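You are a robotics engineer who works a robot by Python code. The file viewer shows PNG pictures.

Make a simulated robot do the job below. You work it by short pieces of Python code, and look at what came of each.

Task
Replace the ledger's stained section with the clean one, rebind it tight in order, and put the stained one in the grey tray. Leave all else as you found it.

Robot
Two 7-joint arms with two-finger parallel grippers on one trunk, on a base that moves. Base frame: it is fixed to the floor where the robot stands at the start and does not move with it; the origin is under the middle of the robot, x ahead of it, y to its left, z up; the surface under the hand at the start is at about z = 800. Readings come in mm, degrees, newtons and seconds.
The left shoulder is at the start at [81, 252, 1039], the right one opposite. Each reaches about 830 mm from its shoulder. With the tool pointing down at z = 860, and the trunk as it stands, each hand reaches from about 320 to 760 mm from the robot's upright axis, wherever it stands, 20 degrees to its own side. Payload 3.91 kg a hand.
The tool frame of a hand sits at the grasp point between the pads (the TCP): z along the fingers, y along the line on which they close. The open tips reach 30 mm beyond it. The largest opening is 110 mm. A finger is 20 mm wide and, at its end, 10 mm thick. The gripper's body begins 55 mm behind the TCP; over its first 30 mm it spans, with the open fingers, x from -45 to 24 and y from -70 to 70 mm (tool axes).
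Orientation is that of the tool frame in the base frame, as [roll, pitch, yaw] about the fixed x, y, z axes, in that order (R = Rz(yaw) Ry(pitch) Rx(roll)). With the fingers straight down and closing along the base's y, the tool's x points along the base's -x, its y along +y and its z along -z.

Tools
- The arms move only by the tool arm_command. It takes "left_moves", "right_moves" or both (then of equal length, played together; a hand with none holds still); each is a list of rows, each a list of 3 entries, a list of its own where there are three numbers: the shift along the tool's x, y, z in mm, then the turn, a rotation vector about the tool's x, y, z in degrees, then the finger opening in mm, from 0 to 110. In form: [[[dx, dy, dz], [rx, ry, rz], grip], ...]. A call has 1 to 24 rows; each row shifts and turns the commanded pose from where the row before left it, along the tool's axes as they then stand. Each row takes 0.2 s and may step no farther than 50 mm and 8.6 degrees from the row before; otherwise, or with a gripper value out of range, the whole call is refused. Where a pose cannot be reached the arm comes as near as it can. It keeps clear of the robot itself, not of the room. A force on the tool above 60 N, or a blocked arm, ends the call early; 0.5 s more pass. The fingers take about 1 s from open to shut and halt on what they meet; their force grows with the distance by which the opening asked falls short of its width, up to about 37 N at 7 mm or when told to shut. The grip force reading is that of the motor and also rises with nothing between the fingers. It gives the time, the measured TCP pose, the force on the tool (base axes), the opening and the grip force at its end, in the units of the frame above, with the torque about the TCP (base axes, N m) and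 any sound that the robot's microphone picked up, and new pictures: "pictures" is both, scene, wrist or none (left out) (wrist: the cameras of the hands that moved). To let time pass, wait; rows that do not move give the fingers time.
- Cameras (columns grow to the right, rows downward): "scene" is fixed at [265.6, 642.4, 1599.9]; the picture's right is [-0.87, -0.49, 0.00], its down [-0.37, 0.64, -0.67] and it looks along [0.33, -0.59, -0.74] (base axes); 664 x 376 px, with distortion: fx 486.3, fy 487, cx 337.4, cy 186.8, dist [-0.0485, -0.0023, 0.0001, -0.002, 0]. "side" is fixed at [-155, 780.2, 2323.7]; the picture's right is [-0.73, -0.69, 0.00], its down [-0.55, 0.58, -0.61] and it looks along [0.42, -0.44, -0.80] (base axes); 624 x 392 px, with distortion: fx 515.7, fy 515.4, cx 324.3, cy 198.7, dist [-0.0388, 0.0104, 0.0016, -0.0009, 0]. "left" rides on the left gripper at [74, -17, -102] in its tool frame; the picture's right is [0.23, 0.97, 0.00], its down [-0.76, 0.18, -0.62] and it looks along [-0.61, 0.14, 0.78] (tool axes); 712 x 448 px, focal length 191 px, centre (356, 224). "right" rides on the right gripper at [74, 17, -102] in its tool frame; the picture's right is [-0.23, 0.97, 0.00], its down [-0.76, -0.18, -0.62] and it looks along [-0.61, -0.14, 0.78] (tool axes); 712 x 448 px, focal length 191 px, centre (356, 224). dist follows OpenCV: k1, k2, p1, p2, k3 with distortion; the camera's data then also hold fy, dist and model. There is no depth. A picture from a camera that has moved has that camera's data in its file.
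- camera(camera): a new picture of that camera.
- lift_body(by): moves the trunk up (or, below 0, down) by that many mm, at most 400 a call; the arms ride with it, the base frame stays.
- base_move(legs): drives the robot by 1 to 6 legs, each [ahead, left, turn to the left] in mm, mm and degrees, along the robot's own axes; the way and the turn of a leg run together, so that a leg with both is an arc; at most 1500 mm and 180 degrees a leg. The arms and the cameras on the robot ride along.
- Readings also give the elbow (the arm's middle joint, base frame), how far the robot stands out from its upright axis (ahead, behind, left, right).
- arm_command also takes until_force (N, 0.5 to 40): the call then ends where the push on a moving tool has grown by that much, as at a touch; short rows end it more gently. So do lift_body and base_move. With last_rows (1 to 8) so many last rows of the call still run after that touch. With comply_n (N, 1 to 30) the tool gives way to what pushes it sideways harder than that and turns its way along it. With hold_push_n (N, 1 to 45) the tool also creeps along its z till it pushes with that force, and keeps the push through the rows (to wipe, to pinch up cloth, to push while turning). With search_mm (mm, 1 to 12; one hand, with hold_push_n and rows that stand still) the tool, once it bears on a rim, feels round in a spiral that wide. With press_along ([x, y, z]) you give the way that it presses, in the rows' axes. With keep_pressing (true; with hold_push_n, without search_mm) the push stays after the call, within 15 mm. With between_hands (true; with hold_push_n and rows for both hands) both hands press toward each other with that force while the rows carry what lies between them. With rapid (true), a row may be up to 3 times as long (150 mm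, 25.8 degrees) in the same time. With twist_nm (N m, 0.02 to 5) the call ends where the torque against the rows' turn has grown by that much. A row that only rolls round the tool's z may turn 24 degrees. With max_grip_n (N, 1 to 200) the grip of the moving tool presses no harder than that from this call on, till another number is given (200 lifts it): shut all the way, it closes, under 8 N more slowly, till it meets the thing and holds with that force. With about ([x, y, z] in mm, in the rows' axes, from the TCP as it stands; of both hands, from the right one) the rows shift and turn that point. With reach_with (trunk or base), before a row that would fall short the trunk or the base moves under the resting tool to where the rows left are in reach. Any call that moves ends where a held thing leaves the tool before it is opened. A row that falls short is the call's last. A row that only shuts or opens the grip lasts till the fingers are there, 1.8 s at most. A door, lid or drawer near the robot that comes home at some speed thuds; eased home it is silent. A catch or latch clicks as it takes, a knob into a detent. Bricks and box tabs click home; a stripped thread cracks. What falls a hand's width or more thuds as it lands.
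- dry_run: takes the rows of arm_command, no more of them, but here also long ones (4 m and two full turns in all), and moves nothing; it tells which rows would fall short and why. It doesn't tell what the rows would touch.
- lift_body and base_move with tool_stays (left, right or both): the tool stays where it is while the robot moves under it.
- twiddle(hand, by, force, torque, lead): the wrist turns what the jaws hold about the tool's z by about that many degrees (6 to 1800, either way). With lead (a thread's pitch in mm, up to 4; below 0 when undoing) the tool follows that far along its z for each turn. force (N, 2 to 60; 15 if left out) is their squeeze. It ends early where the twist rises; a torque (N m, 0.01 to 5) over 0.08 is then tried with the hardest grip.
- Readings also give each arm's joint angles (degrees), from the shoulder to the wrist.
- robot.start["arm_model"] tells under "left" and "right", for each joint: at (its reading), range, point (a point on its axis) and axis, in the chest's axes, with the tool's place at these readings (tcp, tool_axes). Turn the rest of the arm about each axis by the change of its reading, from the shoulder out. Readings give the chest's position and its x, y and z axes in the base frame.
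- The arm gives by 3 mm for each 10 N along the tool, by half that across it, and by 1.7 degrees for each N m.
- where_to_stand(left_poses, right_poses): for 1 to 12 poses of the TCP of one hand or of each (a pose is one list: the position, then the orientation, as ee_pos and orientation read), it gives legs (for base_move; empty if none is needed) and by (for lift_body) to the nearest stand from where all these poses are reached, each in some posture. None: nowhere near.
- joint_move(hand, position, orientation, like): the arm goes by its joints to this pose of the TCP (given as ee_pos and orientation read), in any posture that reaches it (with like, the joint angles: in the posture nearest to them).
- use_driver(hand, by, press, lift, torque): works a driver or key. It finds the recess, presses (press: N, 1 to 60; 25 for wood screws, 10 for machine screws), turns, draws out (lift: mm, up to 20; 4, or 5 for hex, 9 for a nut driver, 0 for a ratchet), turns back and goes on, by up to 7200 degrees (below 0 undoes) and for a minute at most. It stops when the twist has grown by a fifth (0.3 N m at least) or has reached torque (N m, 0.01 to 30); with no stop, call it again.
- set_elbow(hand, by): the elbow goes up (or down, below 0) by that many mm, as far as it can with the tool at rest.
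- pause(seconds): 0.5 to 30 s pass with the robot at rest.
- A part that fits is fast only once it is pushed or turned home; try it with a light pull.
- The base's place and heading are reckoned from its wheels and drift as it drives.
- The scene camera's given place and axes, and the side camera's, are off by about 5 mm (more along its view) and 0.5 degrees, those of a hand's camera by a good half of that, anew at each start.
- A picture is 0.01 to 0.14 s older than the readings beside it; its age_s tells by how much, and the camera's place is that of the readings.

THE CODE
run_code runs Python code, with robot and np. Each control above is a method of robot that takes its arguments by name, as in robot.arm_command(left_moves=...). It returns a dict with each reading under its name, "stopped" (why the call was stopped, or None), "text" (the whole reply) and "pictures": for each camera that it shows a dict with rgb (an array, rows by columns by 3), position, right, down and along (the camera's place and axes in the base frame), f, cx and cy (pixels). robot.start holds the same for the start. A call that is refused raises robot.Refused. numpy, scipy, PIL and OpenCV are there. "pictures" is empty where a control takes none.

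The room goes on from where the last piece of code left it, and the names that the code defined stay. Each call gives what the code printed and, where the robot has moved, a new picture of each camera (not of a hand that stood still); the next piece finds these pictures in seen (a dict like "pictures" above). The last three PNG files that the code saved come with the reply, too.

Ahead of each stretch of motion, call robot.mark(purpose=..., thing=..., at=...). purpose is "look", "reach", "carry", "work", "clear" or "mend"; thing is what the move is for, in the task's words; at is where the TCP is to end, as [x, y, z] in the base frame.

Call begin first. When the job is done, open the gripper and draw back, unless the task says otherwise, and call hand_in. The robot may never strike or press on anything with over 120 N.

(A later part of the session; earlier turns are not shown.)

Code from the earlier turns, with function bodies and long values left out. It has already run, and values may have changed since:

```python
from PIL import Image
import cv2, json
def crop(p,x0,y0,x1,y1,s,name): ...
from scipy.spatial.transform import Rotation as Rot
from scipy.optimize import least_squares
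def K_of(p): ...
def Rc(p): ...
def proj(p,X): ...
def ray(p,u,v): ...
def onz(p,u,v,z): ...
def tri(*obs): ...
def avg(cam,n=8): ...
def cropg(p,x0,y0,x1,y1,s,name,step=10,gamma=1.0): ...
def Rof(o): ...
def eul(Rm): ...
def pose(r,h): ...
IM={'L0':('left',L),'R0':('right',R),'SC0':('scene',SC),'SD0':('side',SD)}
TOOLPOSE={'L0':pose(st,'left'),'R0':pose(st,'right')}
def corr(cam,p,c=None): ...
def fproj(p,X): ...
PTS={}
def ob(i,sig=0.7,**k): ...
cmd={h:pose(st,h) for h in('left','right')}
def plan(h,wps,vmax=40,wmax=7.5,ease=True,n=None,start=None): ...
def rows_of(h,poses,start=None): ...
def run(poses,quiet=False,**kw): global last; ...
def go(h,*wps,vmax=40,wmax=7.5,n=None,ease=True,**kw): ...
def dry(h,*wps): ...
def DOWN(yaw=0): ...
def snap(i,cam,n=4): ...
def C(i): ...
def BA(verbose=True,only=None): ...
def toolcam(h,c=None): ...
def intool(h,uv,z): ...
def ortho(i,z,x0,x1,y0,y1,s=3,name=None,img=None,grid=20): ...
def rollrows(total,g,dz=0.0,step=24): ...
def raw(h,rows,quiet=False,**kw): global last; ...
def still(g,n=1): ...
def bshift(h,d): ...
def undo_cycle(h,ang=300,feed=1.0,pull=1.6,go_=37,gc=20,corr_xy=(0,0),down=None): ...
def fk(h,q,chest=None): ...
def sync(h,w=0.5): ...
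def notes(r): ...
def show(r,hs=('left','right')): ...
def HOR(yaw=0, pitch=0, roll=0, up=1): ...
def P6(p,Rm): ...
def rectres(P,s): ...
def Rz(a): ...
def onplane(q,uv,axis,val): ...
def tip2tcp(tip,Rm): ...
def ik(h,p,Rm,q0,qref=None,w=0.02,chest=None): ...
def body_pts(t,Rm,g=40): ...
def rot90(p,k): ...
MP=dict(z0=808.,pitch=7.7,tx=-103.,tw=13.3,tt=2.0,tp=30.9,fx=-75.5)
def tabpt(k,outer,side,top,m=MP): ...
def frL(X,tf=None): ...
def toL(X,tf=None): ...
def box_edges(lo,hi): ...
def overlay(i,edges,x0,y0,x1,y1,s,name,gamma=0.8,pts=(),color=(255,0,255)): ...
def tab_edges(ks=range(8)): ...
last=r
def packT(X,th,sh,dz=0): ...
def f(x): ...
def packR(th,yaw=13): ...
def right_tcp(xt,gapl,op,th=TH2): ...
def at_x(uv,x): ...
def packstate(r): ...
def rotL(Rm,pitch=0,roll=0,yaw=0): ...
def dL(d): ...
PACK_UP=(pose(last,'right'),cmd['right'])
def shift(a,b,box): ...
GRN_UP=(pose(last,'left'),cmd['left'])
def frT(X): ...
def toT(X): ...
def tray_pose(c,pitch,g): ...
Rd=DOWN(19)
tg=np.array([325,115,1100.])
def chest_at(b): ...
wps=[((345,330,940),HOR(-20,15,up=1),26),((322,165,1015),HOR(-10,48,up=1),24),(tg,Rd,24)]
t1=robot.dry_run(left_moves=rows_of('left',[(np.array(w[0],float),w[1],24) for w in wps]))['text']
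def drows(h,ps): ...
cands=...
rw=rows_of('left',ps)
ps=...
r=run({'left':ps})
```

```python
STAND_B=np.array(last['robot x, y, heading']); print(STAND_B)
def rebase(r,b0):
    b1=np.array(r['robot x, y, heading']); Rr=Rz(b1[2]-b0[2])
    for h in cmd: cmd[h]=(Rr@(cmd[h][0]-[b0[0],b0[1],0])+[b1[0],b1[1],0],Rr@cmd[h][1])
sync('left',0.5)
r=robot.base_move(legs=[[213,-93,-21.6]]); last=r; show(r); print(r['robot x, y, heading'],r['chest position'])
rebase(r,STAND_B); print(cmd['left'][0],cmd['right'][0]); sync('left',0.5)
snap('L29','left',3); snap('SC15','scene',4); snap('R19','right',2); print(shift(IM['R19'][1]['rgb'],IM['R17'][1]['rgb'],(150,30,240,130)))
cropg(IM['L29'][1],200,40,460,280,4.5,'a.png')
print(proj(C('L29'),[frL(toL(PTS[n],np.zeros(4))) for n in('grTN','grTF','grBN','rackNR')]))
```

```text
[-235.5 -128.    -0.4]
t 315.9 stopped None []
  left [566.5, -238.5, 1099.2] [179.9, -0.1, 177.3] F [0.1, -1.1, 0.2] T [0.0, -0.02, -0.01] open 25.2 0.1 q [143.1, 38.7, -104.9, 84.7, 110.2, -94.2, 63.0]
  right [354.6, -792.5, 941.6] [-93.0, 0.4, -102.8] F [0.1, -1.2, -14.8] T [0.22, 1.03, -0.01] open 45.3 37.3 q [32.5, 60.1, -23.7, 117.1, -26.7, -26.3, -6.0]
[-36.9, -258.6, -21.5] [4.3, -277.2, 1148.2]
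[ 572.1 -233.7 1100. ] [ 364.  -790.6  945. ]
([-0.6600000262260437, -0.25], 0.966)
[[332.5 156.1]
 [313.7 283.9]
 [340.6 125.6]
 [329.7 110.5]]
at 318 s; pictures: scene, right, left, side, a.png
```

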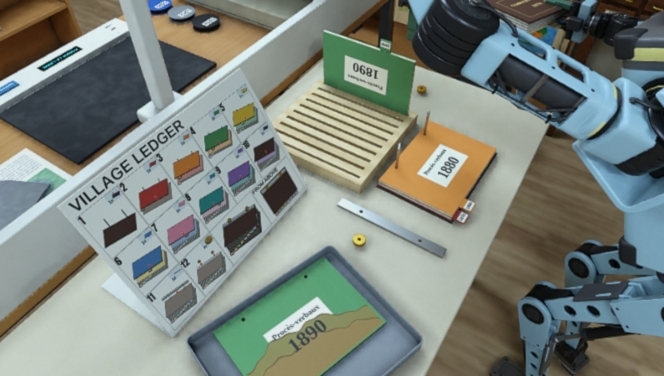

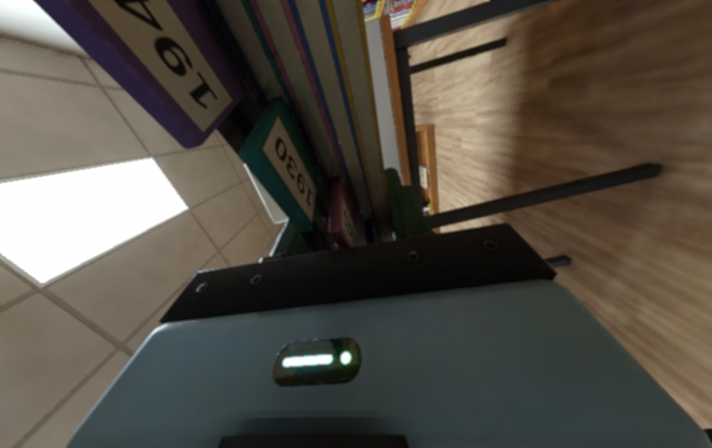

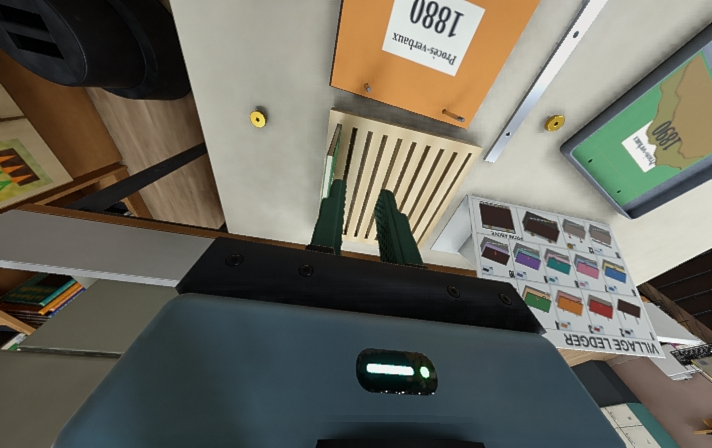

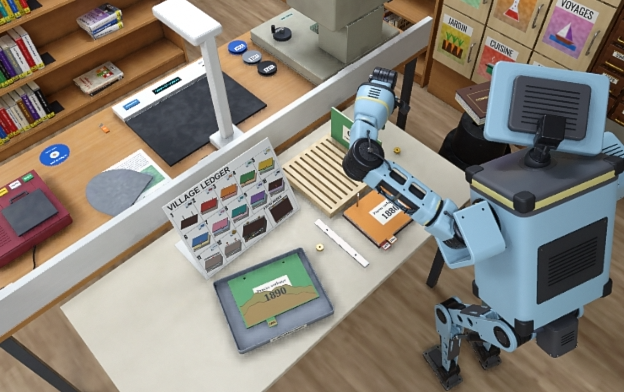

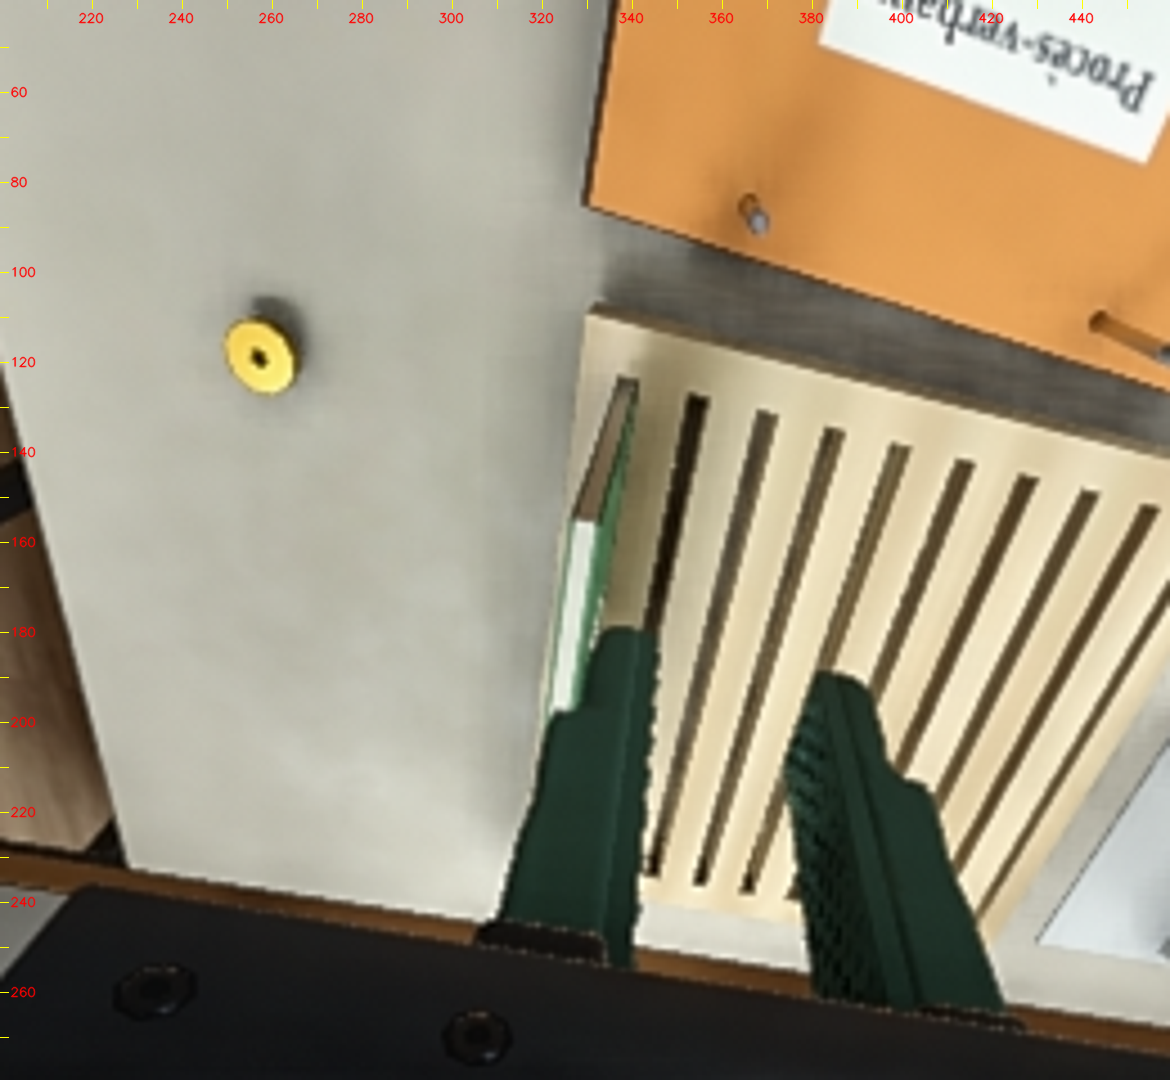

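```python
def tcp_vis(i):
    h=IM[i][0]; return C(i)['position']-TOOLPOSE[i][1]@toolcam(h)['position']
print(tcp_vis('L29'),pose(last,'left')[0])
cmd['left']=(0.5*(tcp_vis('L29')+pose(last,'left')[0]),pose(last,'left')[1])
# right: keep the aim's offset from the sagged pose
ROFF=(PACK_UP[0][1].T@(PACK_UP[1][0]-PACK_UP[0][0]),PACK_UP[0][1].T@PACK_UP[1][1]); print(ROFF[0],np.degrees(Rot.from_matrix(ROFF[1]).as_rotvec()))
def aim_from(pz): return (pz[0]+pz[1]@ROFF[0],pz[1]@ROFF[1])
cmd['right']=aim_from(pose(last,'right'))
a,b=[frL(toL(PTS[n],np.zeros(4))) for n in('grTN','grTF')]; u=(b-a)/np.linalg.norm(b-a); RY=np.degrees(np.arctan2(u[1],u[0]))
ctab=a+u*78.6+Rz(RY)@[0,-3.9,0]+[0,0,26.9]; print(ctab,RY)
r=go('left',(ctab+[-8,4,62],DOWN(RY),22),(ctab+[0,0,44],DOWN(RY),22),vmax=25)
r=raw('left',still(22,1),quiet=True)
snap('L30','left',4); cropg(IM['L30'][1],310,30,450,260,5.2,'a.png',gamma=0.8)
```

```text
[ 566.6 -239.5 1100.6] [ 566.5 -238.5 1099.2]
[ 0.6 -2.9 -1.1] [ 2.  -0.1  0. ]
[ 648.5 -276.3 1013.6] -2.370625214732773
t 322.2 stopped None []
  left [648.5, -274.7, 1056.7] [-179.7, -0.1, 177.6] F [-0.5, 0.3, 0.0] T [0.0, 0.0, 0.0] open 22.5 0.1 q [135.1, 25.4, -106.7, 57.2, 108.6, -91.7, 48.9]
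   >> left joints allow a turn about the tool's z of: [220.0, -130.0]
at 324 s; pictures: scene, left, side, a.png
```

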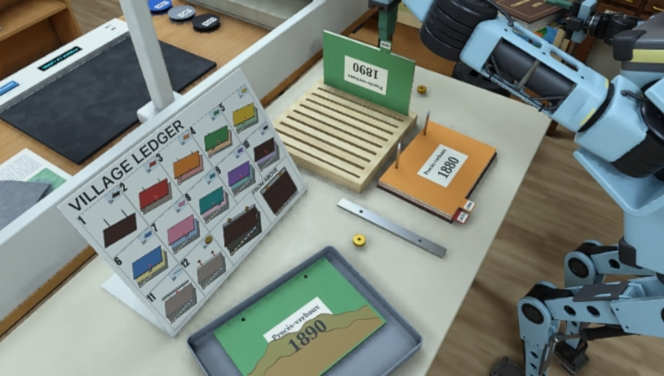

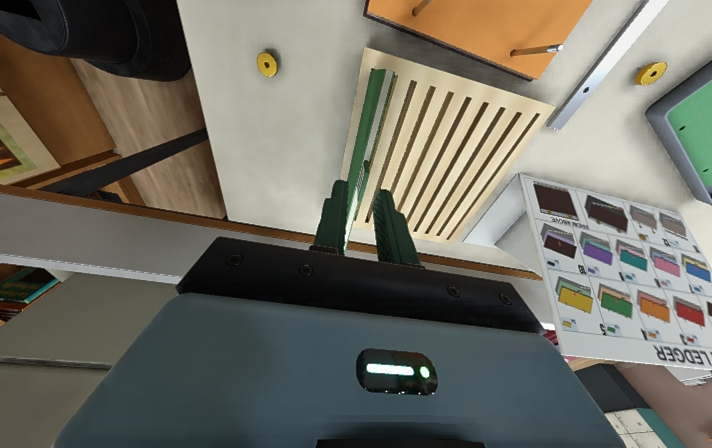

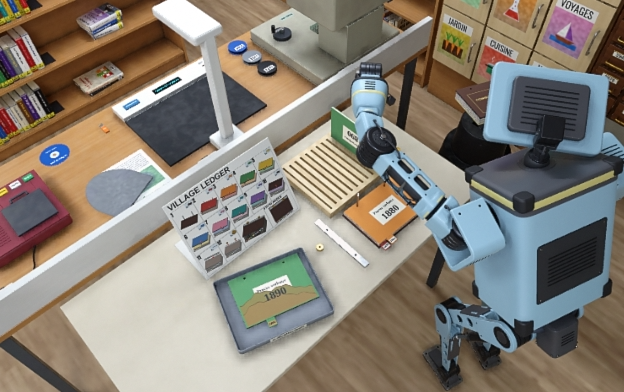

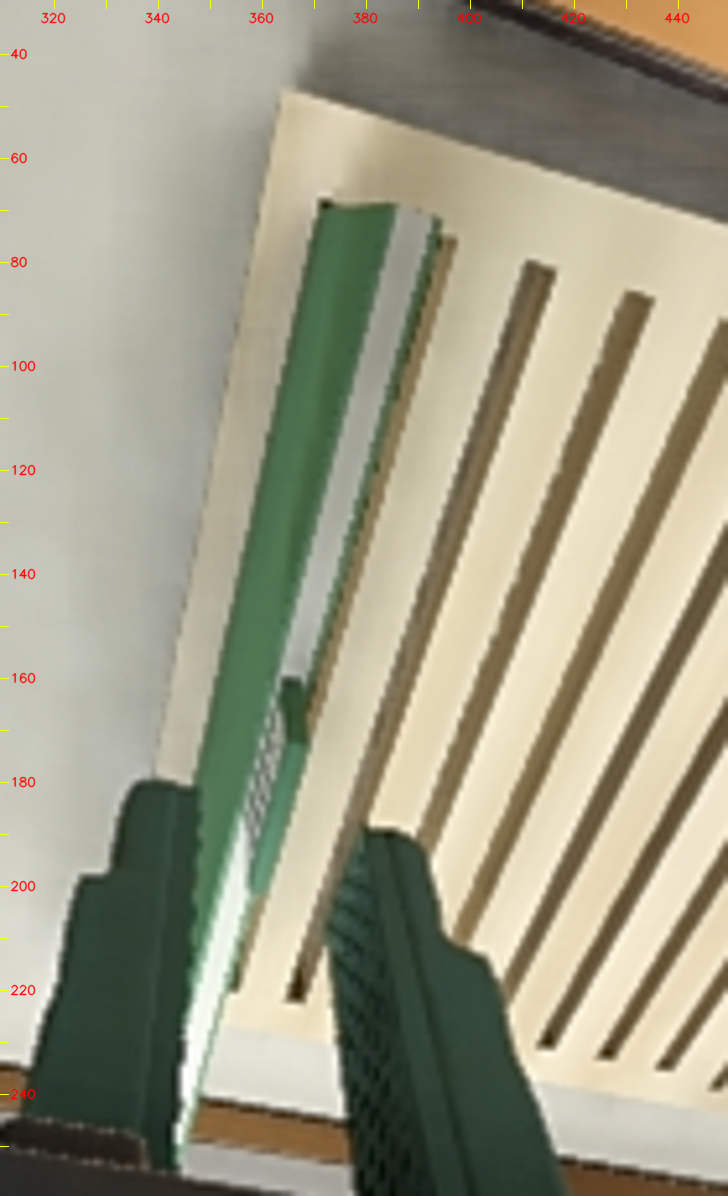

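```python
B0=HOR(0,0,up=1).T   # section axes -> tool axes
def sec2tool(X,x): return Rot.from_rotvec(np.radians(x[3:6])).apply((np.array(X,float)-[-114,46.4,0])@B0.T)+x[:3]
def fitsec(pts,lines=(),x0=np.zeros(6),pri=[30,30,60,3,3,3]):
    q=toolcam('left')
    def f(x):
        r=[((fproj(q,sec2tool([a for a,_ in pts],x))-[b for _,b in pts])/0.4).ravel(),(x-x0)/pri]
        for (a,b),uv in lines:
            A,B=fproj(q,sec2tool([a,b],x)); d=(B-A)/np.linalg.norm(B-A); r.append([((uv[0]-A[0])*d[1]-(uv[1]-A[1])*d[0])/0.4])
        return np.concatenate(r)
    s=least_squares(f,x0,loss='soft_l1'); return s.x,s.cost
h=3.88
pS=[((-75.5,125,-h),(388,66.5)),((-75.5,125,h),(400,69.5)),((104.5,125,-h),(369.3,69.5)),((-75.5,60.2,-1.92),(363.3,173)),((-75.5,60.2,1.92),(368,173.5)),((-102.4,60.2,-1.92),(364,190.5)),((-102.4,60.2,1.92),(368.7,191.5))]
xS,c=fitsec(pS,[(((104.5,125,-h),(104.5,-125,-h)),(342,195))]); print(xS.round(2).tolist(),c)
pC=[((-75.5,125,-h),(384.7,68.8)),((-75.5,125,h),(394.5,71.5)),((82,125,-h),(372,69.5)),((-75.5,60.2,-1.92),(363.7,160)),((-75.5,60.2,1.92),(367.5,160.5)),((-102.4,60.2,-1.92),(364.3,172)),((-102.4,60.2,1.92),(368.8,172.8)),((-102.4,32.6,-1.92),(357,201)),((-102.4,32.6,1.92),(361,202))]
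xC,c=fitsec(pC,[(((82,125,-h),(82,-125,-h)),(347,180)),(((-75.5,125,h),(-75.5,-125,h)),(344.5,254))],x0=np.array([0,0,30.,0,0,0])); print(xC.round(2).tolist(),c)
```

```text
[0.88, 0.37, 0.45, 0.31, -0.18, -0.05] 7.497812269322058
[0.17, 1.84, 31.8, -0.4, 0.24, -0.28] 4.57886127680193
at 324 s; pictures: none, as the robot has not moved
```

```python
t,Rm=cmd['left']; Rn=Rm@Rot.from_rotvec(np.radians([-0.4,0.35,-0.25])).as_matrix(); tn=t+Rm@np.array([-0.7,1.7,31.3])
r=go('left',(t+Rm@np.array([-0.6,1.6,12]),Rn,16),(tn,Rn,14),vmax=12)
r=raw('left',still(0,3))
snap('L31','left',3); cropg(IM['L31'][1],320,40,440,240,6,'a.png',gamma=0.8)
```

```text
t 326.9 stopped None []
  left [650.2, -274.6, 1025.9] [179.8, -0.3, 177.6] F [-0.3, 0.1, -0.8] T [-0.02, -0.01, 0.02] open 14.3 0.1 q [132.4, 26.2, -106.8, 58.9, 107.0, -89.3, 49.7]
   >> left joints allow a turn about the tool's z of: [220.0, -120.0]
t 328.0 stopped None []
  left [650.5, -274.7, 1025.6] [179.8, -0.3, 177.7] F [-0.6, -0.8, 0.2] T [0.01, 0.0, 0.11] open 3.4 36.9 q [132.3, 26.1, -106.8, 58.7, 107.0, -89.4, 49.8]
   >> left joints allow a turn about the tool's z of: [220.0, -120.0]
   mean [0.12, 0.22, 0.62] elbow [437.7, -48.5, 1213.6]
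at 329 s; pictures: scene, left, side, a.png
```

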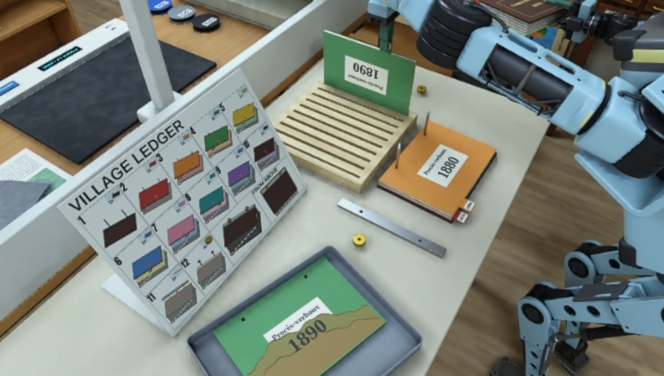

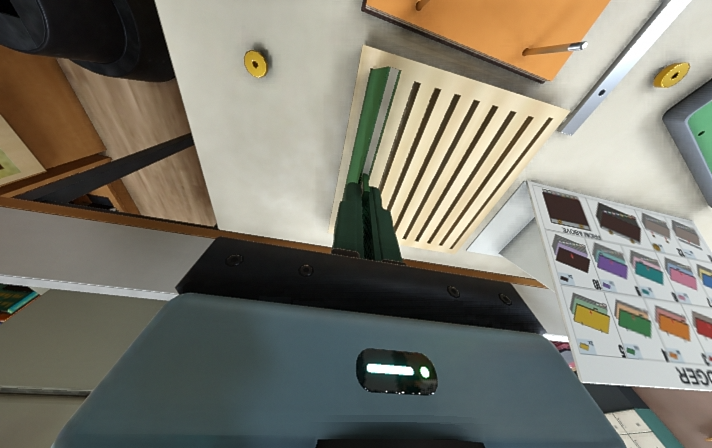

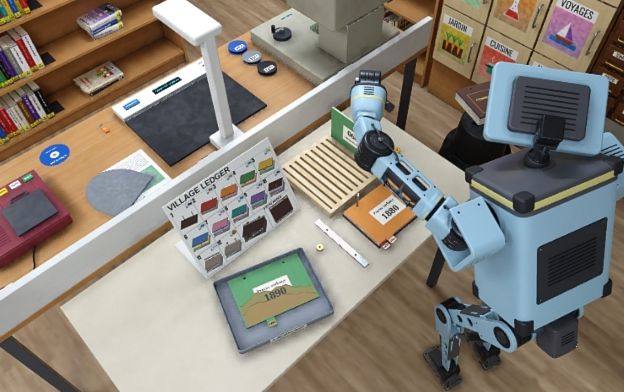

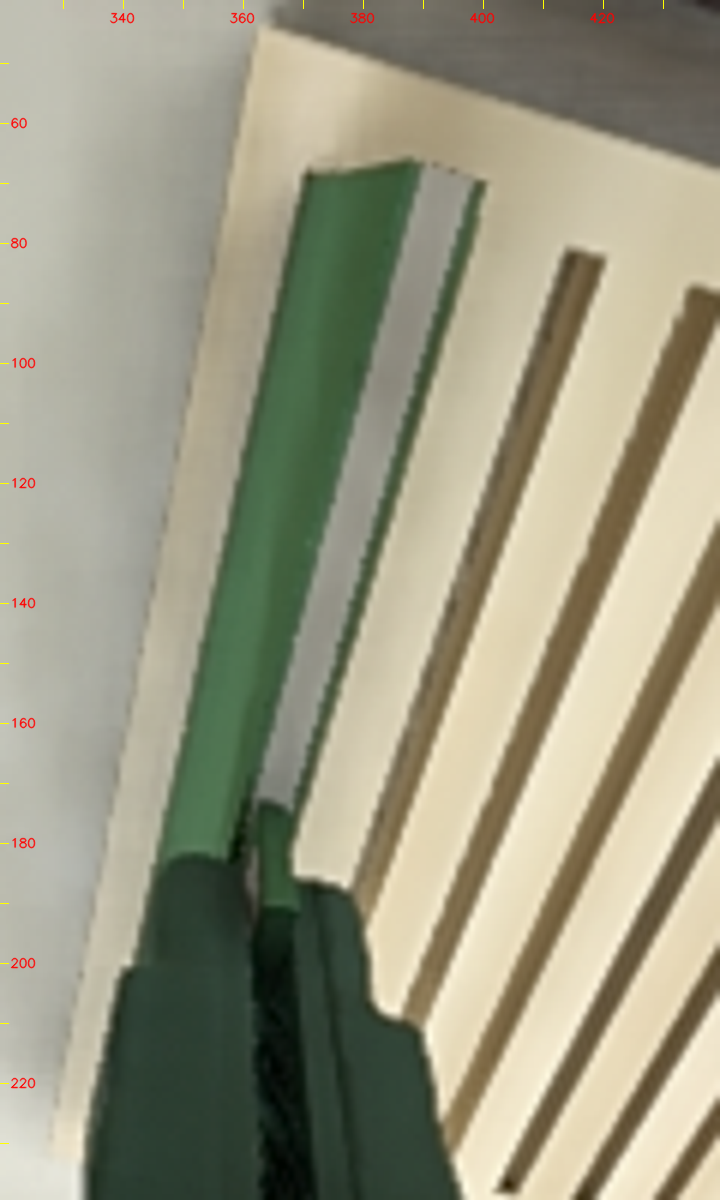

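```python
robot.mark(purpose='carry',thing="clean section",at=[312,-107,826])
t,Rm=cmd['left']; Rn=Rz(0.25)@Rm
r=go('left',(t+[0,0,4],Rn,0),(t+[0,0,36],Rn,0),vmax=7,until_force=8)
if not r['stopped']:
    r=go('left',(t+[-10,3,90],Rn,0),(t+[-70,27,112],Rn,0),vmax=25)
snap('L32','left',2); cropg(IM['L32'][1],320,40,440,240,6,'a.png',gamma=0.8); packstate(r)
```

```text
t 331.3 stopped None []
  left [650.0, -274.0, 1062.0] [179.5, -0.4, 178.3] F [0.4, -0.5, -2.1] T [0.03, 0.1, 0.01] open 3.4 36.7 q [134.7, 24.9, -105.1, 55.7, 107.5, -93.8, 49.1]
   >> left joints allow a turn about the tool's z of: [220.0, -130.0]
t 333.2 stopped None []
  left [579.5, -245.5, 1135.7] [179.5, -0.4, 178.3] F [-0.6, 0.0, -2.3] T [0.01, 0.14, -0.01] open 3.4 36.3 q [144.9, 34.4, -103.8, 75.9, 111.9, -99.0, 60.3]
   >> left joints allow a turn about the tool's z of: [230.0, -120.0]
tcp [ -21.9 -636.2  938.1] yaw,pitch,roll [-21.61, 4.96, -0.74] F [ -0.3   0.8 -15. ] T [0.18, 1.12, -0.01] open 45.3 37.4
at 334 s; pictures: scene, left, side, a.png
```

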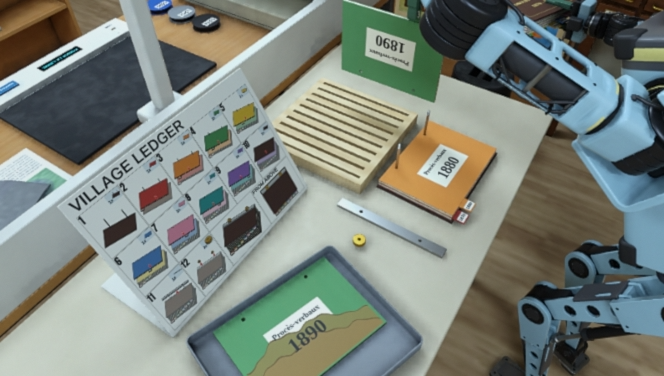

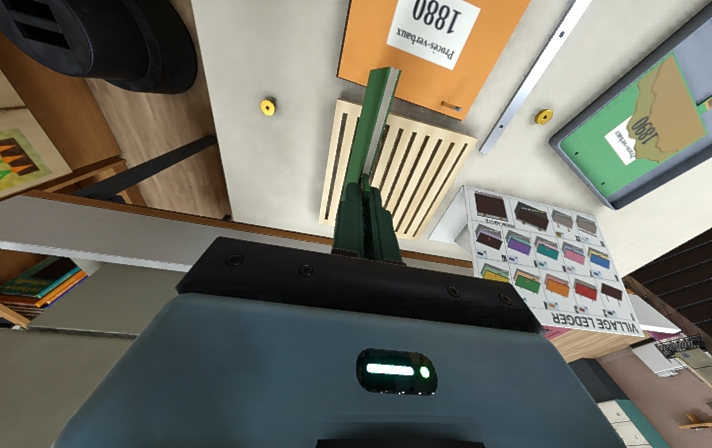

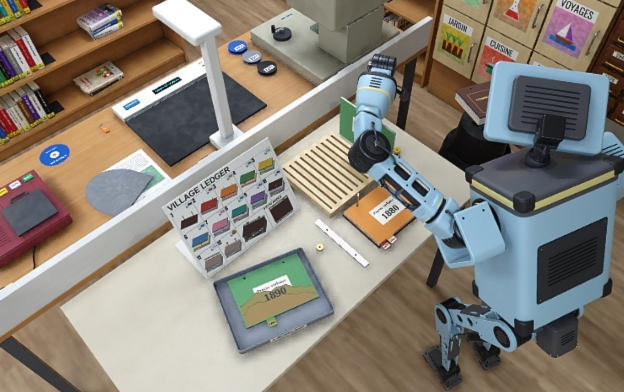

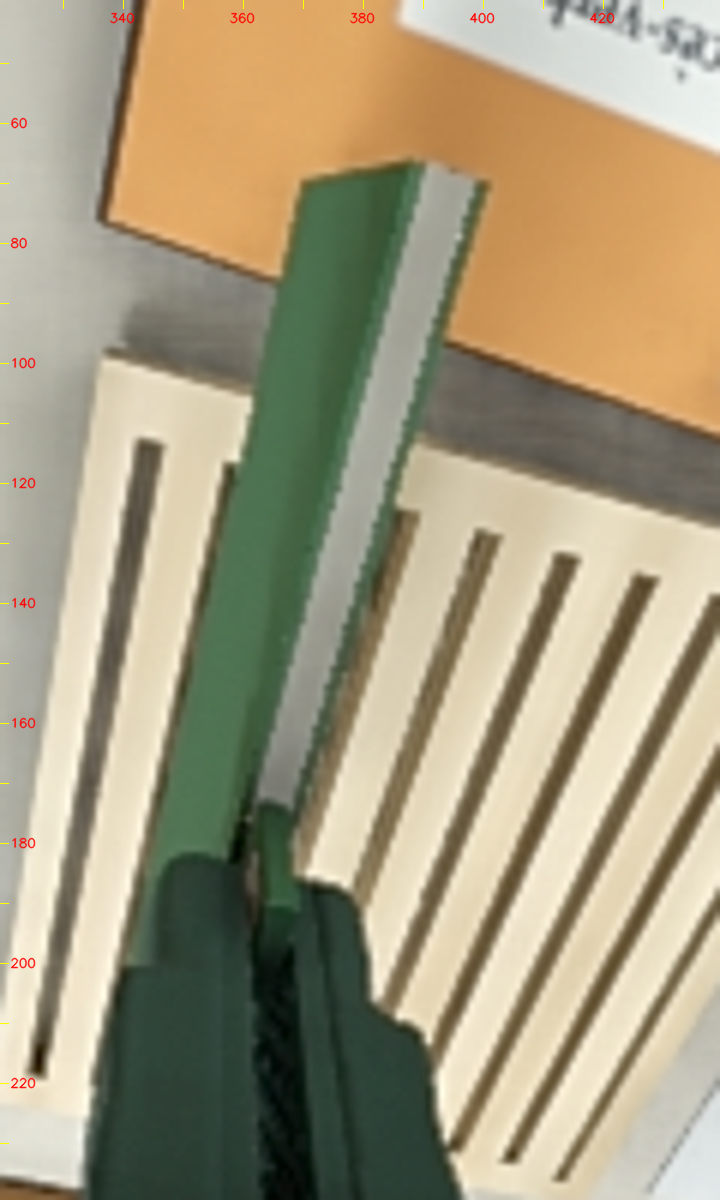

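```python
r=robot.base_move(legs=[[-213,93,21.6]]); last=r; show(r); print(r['robot x, y, heading'],r['chest position']); packstate(r)
snap('L33','left',3)
cmd['left']=(0.5*(tcp_vis('L33')+pose(last,'left')[0]),pose(last,'left')[1]); cmd['right']=pose(last,'right')
SECC=np.array([[x,y,z] for x in(-75.5,104.5) for y in(-125,125) for z in(-3.9,3.9)])
def sec_world(t,Rm): return sec2tool(SECC,xS)@Rm.T+t
goal=(GRN_UP[1][0]+[-22,6,14],GRN_UP[1][1])
Rm0=cmd['left'][1]
def slerp(A,B,f): return A@Rot.from_rotvec(f*Rot.from_matrix(A.T@B).as_rotvec()).as_matrix()
wps=[((305,20,1125),slerp(Rm0,goal[1],0.35),0),((290,-60,1050),slerp(Rm0,goal[1],0.72),0),(goal[0]+[0,8,40],slerp(Rm0,goal[1],0.97),0),(goal[0],goal[1],0)]
ps=plan('left',wps,vmax=30,wmax=6.5)
for t,Rm,g in ps[::2]:
    W=sec_world(t,Rm); print(t,'min',W.min(0),'max',W.max(0))
print(len(ps),drows('left',ps))
```

```text
t 338.2 stopped None []
  left [343.6, 111.5, 1135.6] [179.5, -0.5, -160.0] F [0.7, -0.1, -2.7] T [-0.06, 0.07, -0.01] open 3.4 37.1 q [144.9, 34.4, -103.7, 75.9, 111.9, -99.0, 60.3]
  right [334.0, -480.4, 937.5] [-94.9, 0.5, -81.1] F [0.0, -0.7, -14.0] T [-0.2, 1.04, -0.02] open 45.3 36.4 q [34.0, 61.9, -25.8, 117.5, -23.6, -27.4, -6.9]
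[-227.7, -128.9, 0.1] [-182.7, -130.8, 1147.3]
tcp [ -65.  -324.8  938.4] yaw,pitch,roll [0.2, 4.89, -0.62] F [  0.1  -0.7 -14. ] T [-0.28, 1.02, -0.02] open 45.3 36.4
[ 340.3  106.  1135.3] min [264.1  78.7 914.6] max [ 506.4  170.  1100.4]
[ 330.2   81.3 1132.3] min [257.1  70.9 905.1] max [ 525.6  146.6 1121.2]
[ 320.    56.6 1129.4] min [253.3  62.  903.3] max [ 541.5  116.9 1139.7]
[ 309.9   32.  1126.4] min [252.2   9.8 909.3] max [ 553.1  122.5 1154.6]
[ 303.     9.4 1115.1] min [256.6 -41.4 914.2] max [ 562.6  123.3 1156.7]
[ 299.2  -11.1 1095.8] min [266.2 -90.3 917.6] max [ 568.5  117.9 1145.8]
[ 295.3  -31.7 1076.6] min [ 277.2 -137.5  926.3] max [ 567.2  103.7 1129.5]
[ 291.5  -52.2 1057.3] min [ 289.  -181.7  939. ] max [ 558.7   80.4 1107.5]
[ 290.2  -67.7 1029.6] min [ 303.4 -216.7  945.6] max [ 545.8   53.  1071.5]
[290.6 -80.  996.8] min [ 318.5 -243.3  947.7] max [ 528.    20.3 1025.4]
[291.  -92.4 963.9] min [ 324.6 -269.8  948.6] max [512.2 -14.1 974.7]
[ 291.  -100.5  923.5] min [ 316.5 -287.7  918.8] max [515.5 -24.4 927.8]
23 every row is in reach
at 339 s; pictures: scene, right, left, side
```

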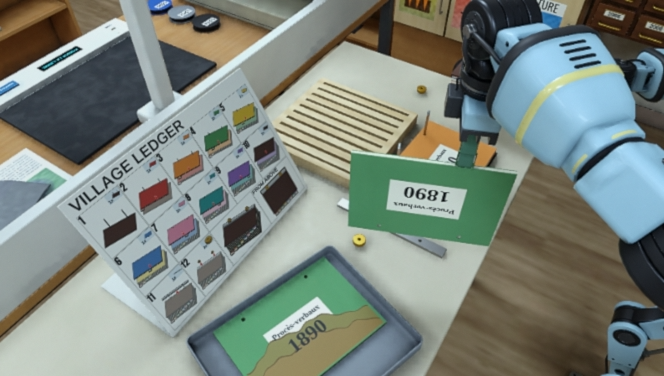

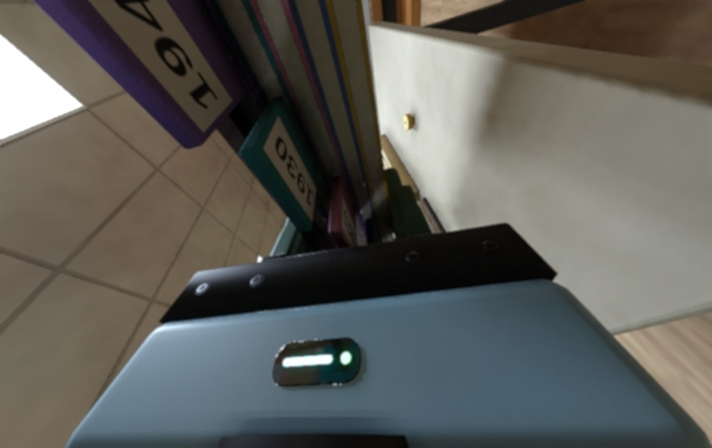

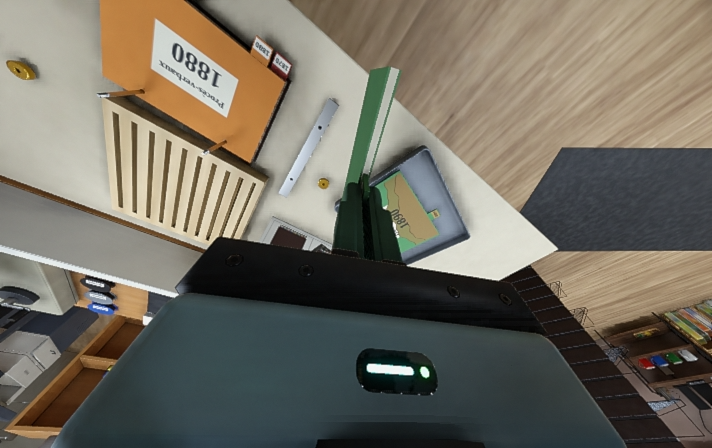

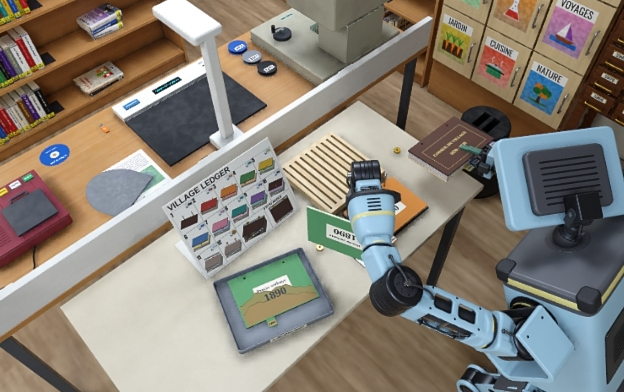

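```python
goal=(GRN_UP[1][0]+[0,0,6],GRN_UP[1][1])
wps=[((308,20,1130),slerp(Rm0,goal[1],0.35),0),((298,-60,1050),slerp(Rm0,goal[1],0.72),0),(goal[0]+[-4,6,40],slerp(Rm0,goal[1],0.97),0),(goal[0],goal[1],0)]
ps=plan('left',wps,vmax=30,wmax=6.5,n=22); ps+= [ps[-1]]*2
pr=plan('right',[(cmd['right'][0]+[0,0,6.5],rotL(cmd['right'][1],-3.9,0.6),20)],n=6)
r=run({'left':ps,'right':pr}); packstate(r)
snap('L34','left',4); snap('SC16','scene',8)
Image.fromarray(np.hstack([np.array(Image.fromarray(IM[i][1]['rgb'][0:250,170:420]).resize((750,750),Image.BICUBIC)) for i in('L27','L34')])).save('a.png')
Image.fromarray(np.hstack([np.array(Image.fromarray(IM[i][1]['rgb'][80:230,370:520]).resize((750,750),Image.BICUBIC)) for i in('SC13','SC16')])).save('b.png')
```

```text
t 346.5 stopped None []
  left [312.1, -103.8, 915.8] [90.3, -0.4, 85.7] F [0.8, -0.6, -2.2] T [0.15, 0.32, -0.02] open 3.4 36.5 q [126.9, -5.4, -145.2, 108.9, 6.9, -100.7, 57.6]
  right [332.4, -481.8, 940.8] [-93.1, -0.1, -81.3] F [0.1, -0.3, -15.6] T [-0.15, 1.01, -0.03] open 45.3 37.4 q [32.1, 60.3, -23.6, 117.4, -27.0, -26.7, -6.1]
   >> left joints allow a turn about the tool's z of: [230.0, -210.0]
   >> right joints allow a turn about the tool's z of: [290.0, -200.0]
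tcp [ -66.5 -326.3  941.7] yaw,pitch,roll [-0.02, 3.0, -0.8] F [ -0.4   0.1 -15.3] T [-0.23, 1.0, -0.03] open 45.3 37.4
at 350 s; pictures: scene, right, left, side, a.png, b.png
```

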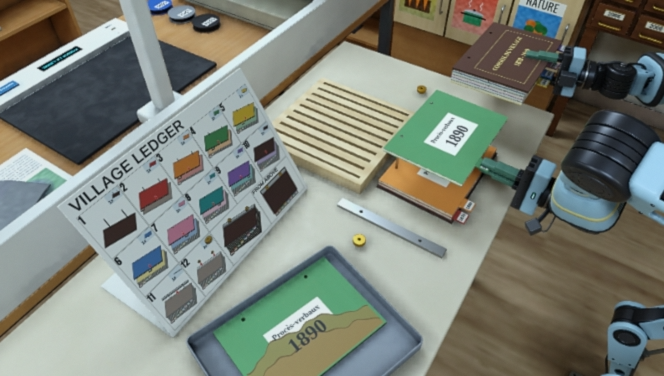

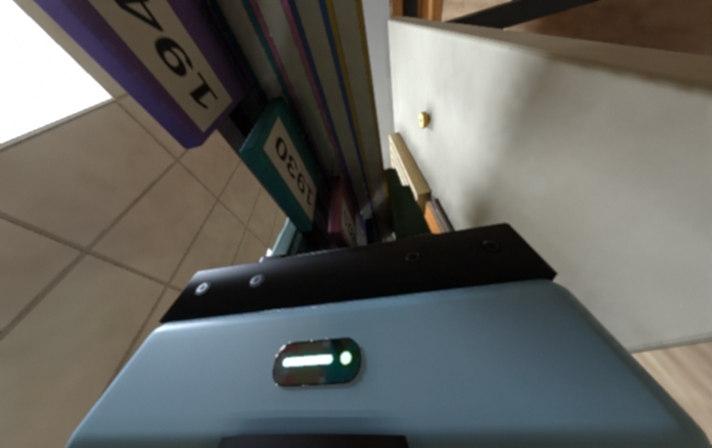

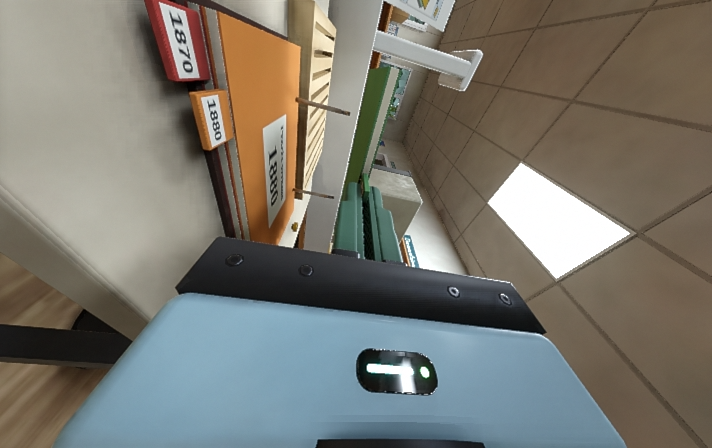

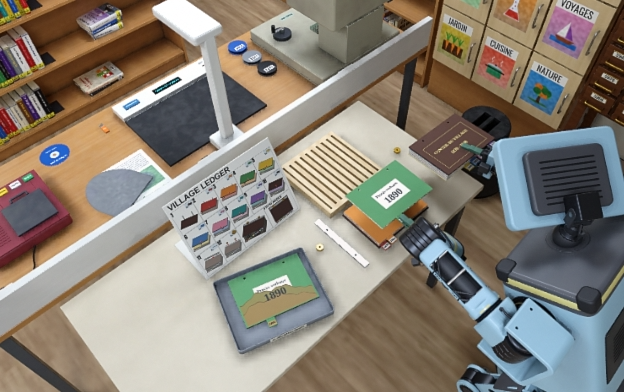

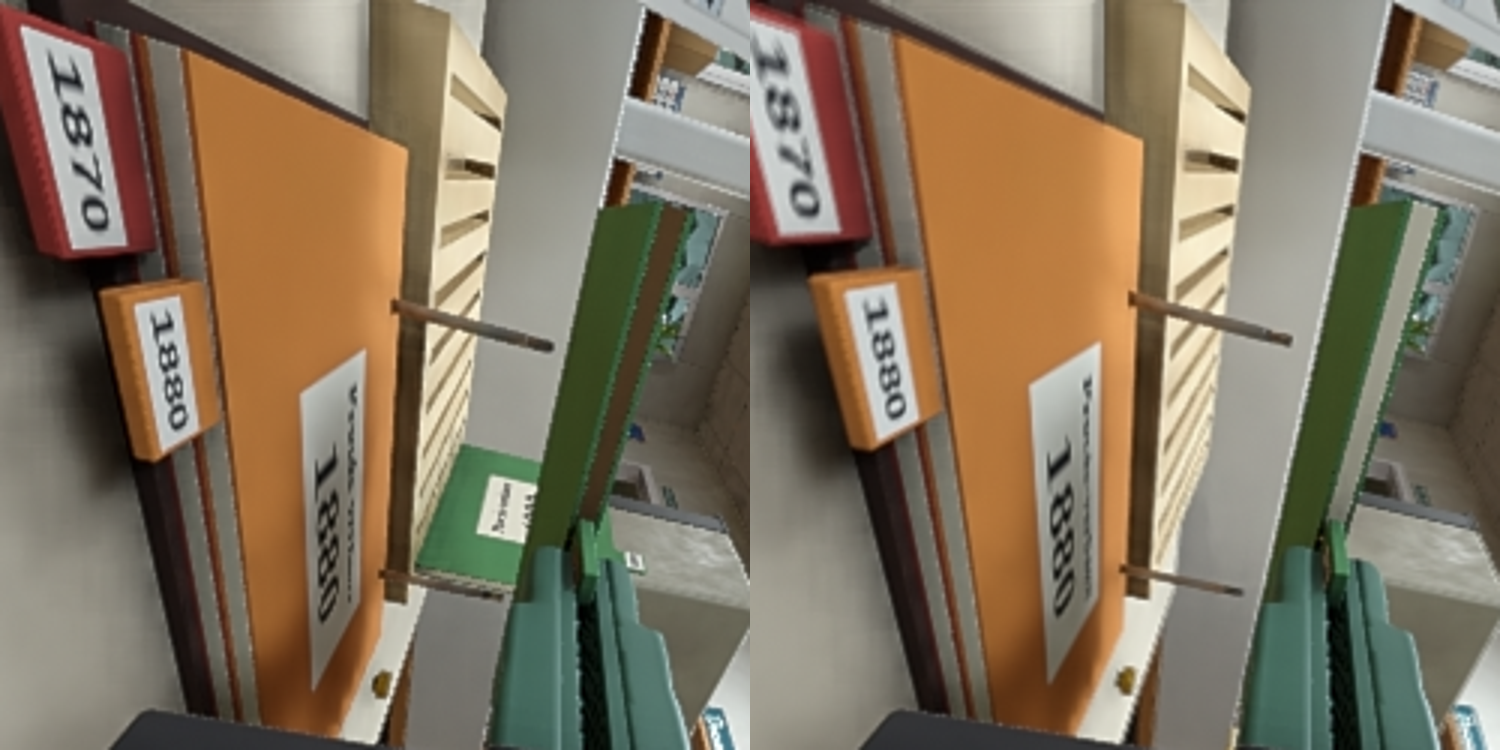

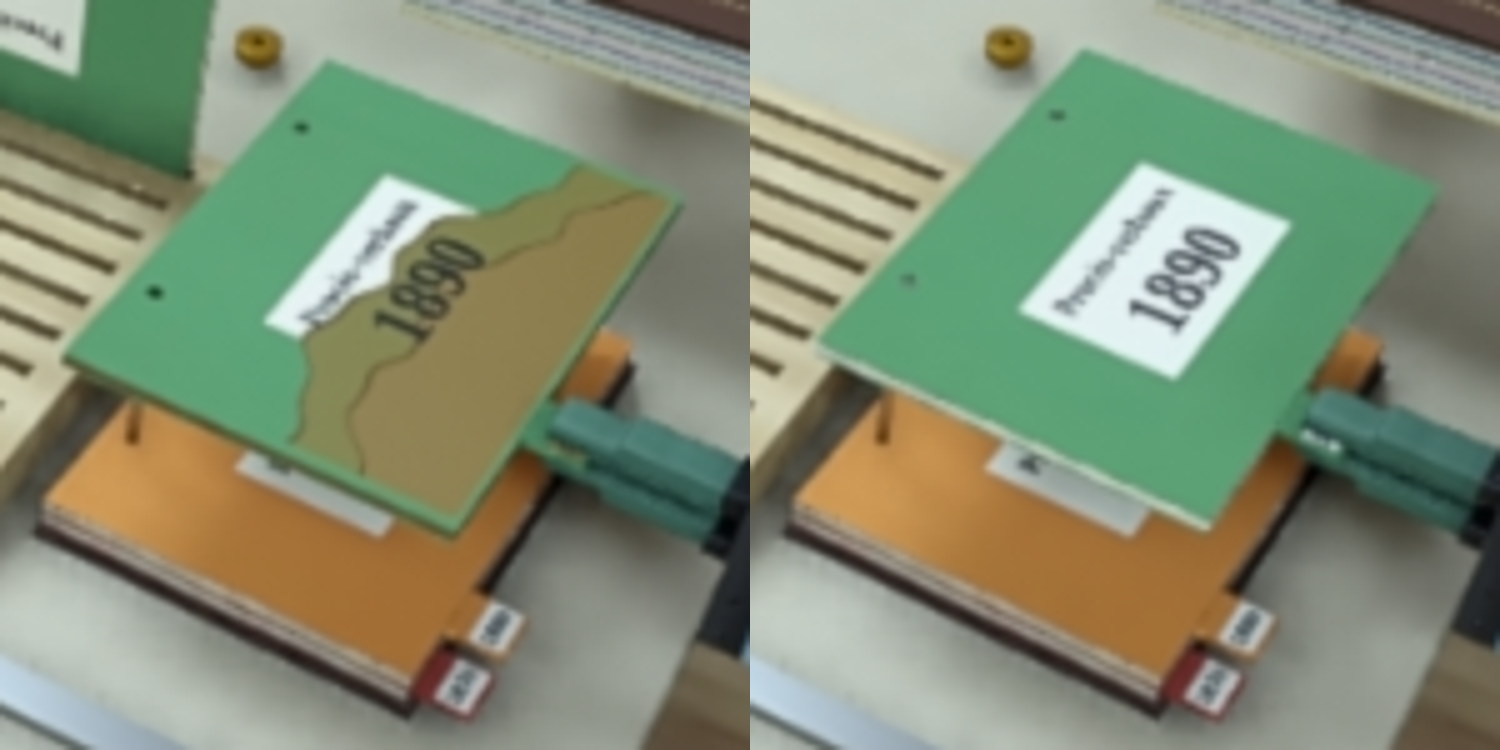

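```python
from scipy import ndimage as ndi
def prep(im,s):
    g=np.log(im.astype(np.float32)+25); return np.stack([ndi.gaussian_filter(g[...,c],s)-ndi.gaussian_filter(g[...,c],s*3+3) for c in range(3)],-1)
def samp(I,uv): return np.stack([ndi.map_coordinates(I[...,c],[uv[:,1],uv[:,0]],order=1,mode='nearest') for c in range(3)],-1)
def patch_px(q,poly3,step=1):
    """pixels of image q inside a planar 3-D polygon -> their 3-D points"""
    poly3=np.array(poly3,float); n=np.cross(poly3[1]-poly3[0],poly3[2]-poly3[0]); n/=np.linalg.norm(n)
    uv=fproj(q,poly3); H,W=q['rgb'].shape[:2]; m=np.zeros((H,W),np.uint8); cv2.fillPoly(m,[np.round(uv).astype(np.int32)],1)
    vv,uu=np.nonzero(m[::step,::step]); uu=uu*step; vv=vv*step
    K,dd=K_of(q); nn=cv2.undistortPoints(np.c_[uu,vv].astype(float).reshape(-1,1,2),K,dd).reshape(-1,2)
    d=np.c_[nn,np.ones(len(nn))]@Rc(q); k=((poly3[0]-q['position'])@n)/(d@n)
    return q['position']+d*k[:,None],np.c_[uu,vv]
def moved(q,x,c):
    Rr=Rot.from_rotvec(np.radians(x[3:6])).as_matrix(); n=dict(q); n['position']=Rr@(q['position']-c)+c+x[:3]; n['right'],n['down'],n['along']=Rc(q)@Rr.T; return n
def register(qref,qnew,P_,c,x0=np.zeros(6),sig=(3,1.6,0.9),valid=None):
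    x=np.array(x0,float)
    for s_ in sig:
        A=samp(prep(qref['rgb'],s_),fproj(qref,P_)); I=prep(qnew['rgb'],s_)
        uv=fproj(moved(qnew,x,c),P_); H,W=I.shape[:2]; ok=(uv[:,0]>3)&(uv[:,0]<W-4)&(uv[:,1]>3)&(uv[:,1]<H-4)
        if valid is not None: ok&=valid(uv)
        f=lambda x:(samp(I,fproj(moved(qnew,x,c),P_[ok]))-A[ok]).ravel()
        s=least_squares(lambda y:f(x+y-1),np.ones(6),diff_step=0.03,loss='soft_l1',f_scale=0.04,max_nfev=30); x=x+s.x-1
    return x,np.sqrt(np.mean(f(x)**2)),np.sqrt(np.mean(A[ok]**2))
def pnp(q,pts,c,pri=(5,5,5,1,1,1)):
    f=lambda x:np.r_[((fproj(moved(q,x,c),np.array([a for a,_ in pts]))-[b for _,b in pts])/0.5).ravel(),x/pri]
    s=least_squares(f,np.zeros(6),loss='soft_l1'); return moved(q,s.x,c),s.x,f(s.x)[:-6].reshape(-1,2)*0.5
zo=MP['z0']+2*MP['pitch']; ZT=895.5
pts=[(frL((-75.5,125,zo)),(231,17)),(frL((104.5,125,zo)),(305.5,49)),(frL((104.5,-125,zo)),(296.5,211)),(frL((91,70,ZT)),(353.5,115.3)),(frL((91,-70,ZT)),(337,198.7)),(frL((91,70,zo)),(301,101.3)),(frL((91,-70,zo)),(296.5,191)),(frL(tabpt(1,1,-1,1)),(221,154)),(frL(tabpt(1,0,1,1)),(236.5,93.3)),(frL(tabpt(1,0,-1,1)),(242.5,139.5))]
Q27,x,e=pnp(C('L27'),pts,GRN_UP[0][0]); print(x.round(2),e.round(1).tolist())
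polys=[[(-76,126,zo),(105.5,126,zo),(105.5,-126,zo),(-76,-126,zo)]]+[[tabpt(k,1,1,1),tabpt(k,0,1,1),tabpt(k,0,-1,1),tabpt(k,1,-1,1)] for k in(0,1)]+[[(91,y+7,850),(91,y+7,900),(91,y-7,900),(91,y-7,850)] for y in(70,-70)]
PP=[]
for k,pl_ in enumerate(polys):
    X,uv=patch_px(Q27,frL(pl_)); ok=(uv[:,1]<232)&(uv[:,1]>3); PP+=[X[ok]]*(1 if k==0 else 2 if k<3 else 5)
PP=np.vstack(PP); print(len(PP))
TL=toolcam('left')
def tool_from(q,h):
    tc=toolcam(h); Rm=Rc(q).T@Rc(tc); return q['position']-Rm@tc['position'],Rm
def holes_from(q,xs): t,Rm=tool_from(q,'left'); return toL(sec2tool([(91,70,-3.9),(91,-70,-3.9),(-114,46.4,0)],xs)@Rm.T+t)
def reg_left(i):
    q=C(i); x,e,a=register(Q27,q,PP,pose(last,'left')[0],valid=lambda uv:uv[:,1]<234); return moved(q,x,pose(last,'left')[0]),x,e,a
Q34,x,e,a=reg_left('L34'); print(x.round(2),e,a)
print('ref holes',holes_from(Q27,xS)); print('now',holes_from(Q34,xS))
for box in[(378,58,408,80),(360,62,376,80),(357,165,372,196)]:
    try: print(box,shift(IM['L27'][1]['rgb'],IM['L34'][1]['rgb'],box))
    except Exception as ex: print(box,'fail')
Image.fromarray(np.hstack([np.array(Image.fromarray(IM[i][1]['rgb'][55:90,360:410]).resize((700,490),Image.BICUBIC)) for i in('L27','L34')])).save('a.png')
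```

```text
[-1.3  0.5 -0.1 -0.2  0.3 -0. ] [[-0.2, -0.5], [0.3, 0.1], [0.6, -0.2], [-0.3, 0.2], [-0.5, 0.1], [-0.2, 0.1], [0.0, -0.4], [0.1, -0.6], [0.1, 0.8], [0.0, 1.1]]
23174
[-2.3 -1.6 -0.7 -0.2  0.5 -0.3] 0.052887164 0.21024214
ref holes [[  90.3   69.3  904.7]
 [  89.8  -70.7  905.3]
 [-114.8   46.4  910.5]]
now [[  89.8   68.1  910.5]
 [  88.7  -71.9  911.1]
 [-115.3   46.1  917.1]]
(378, 58, 408, 80) ([1.4700000286102295, -1.7899999618530273], 0.512)
(360, 62, 376, 80) ([-1.0099999904632568, 0.4699999988079071], 0.94)
(357, 165, 372, 196) ([0.7300000190734863, 0.10000000149011612], 0.763)
at 350 s; pictures: a.png
```

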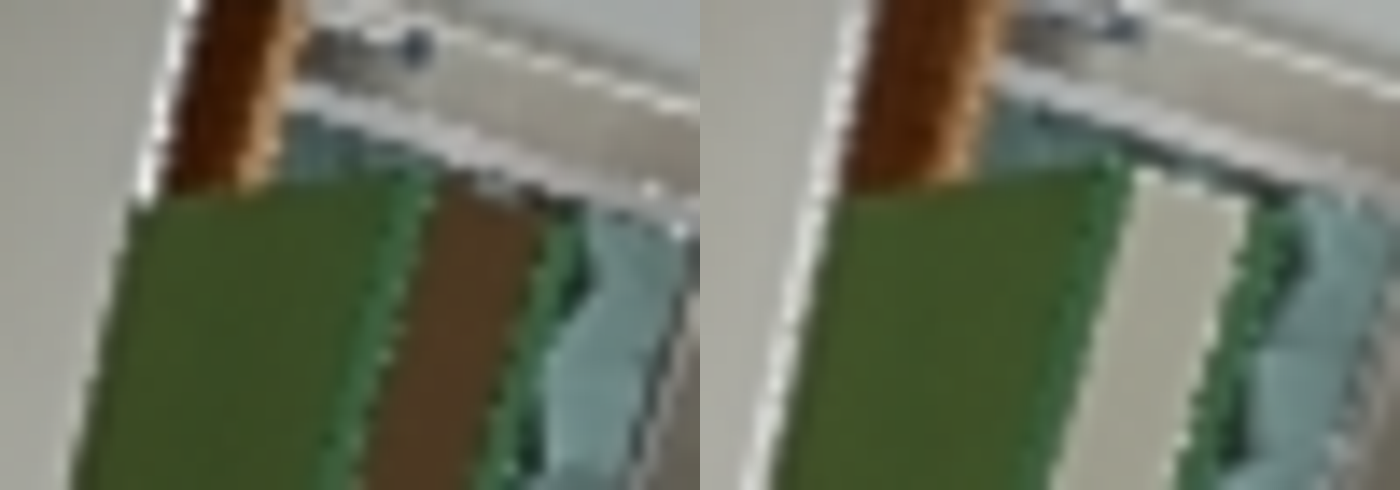

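```python
from PIL import Image
snap('L35','left'); snap('SC17','scene'); snap('R20','right')
def sv(i,name,s=2):
    im=Image.fromarray(np.clip(IM[i][1]['rgb'],0,255).astype(np.uint8)); im=im.resize((im.width*s,im.height*s),Image.LANCZOS); im.save(name)
sv('L35','a.png'); sv('SC17','b.png'); sv('L27','c.png')
q,x,e,a=reg_left('L35'); print(x,e); print(holes_from(q,xS))
print(holes_from(Q27,xS))
print(eul(cmd['left'][1]),eul(GRN_UP[1][1]),eul(GRN_UP[0][1]), eul(pose(last,'left')[1]), pose(last,'left')[0])
```

```text
[-2.2 -1.3 -0.5 -0.4  0.3 -0.3] 0.048436236
[[  89.9   68.5  911. ]
 [  88.8  -71.5  911.9]
 [-115.2   46.5  917.2]]
[[  90.2   69.3  904.7]
 [  89.7  -70.7  905.3]
 [-114.8   46.4  910.5]]
[90.   0.  85.7] [90.   0.  85.7] [89.9 -0.2 85.8] [90.3 -0.4 85.7] [ 312.1 -103.8  915.8]
at 355 s; pictures: a.png, b.png, c.png
```

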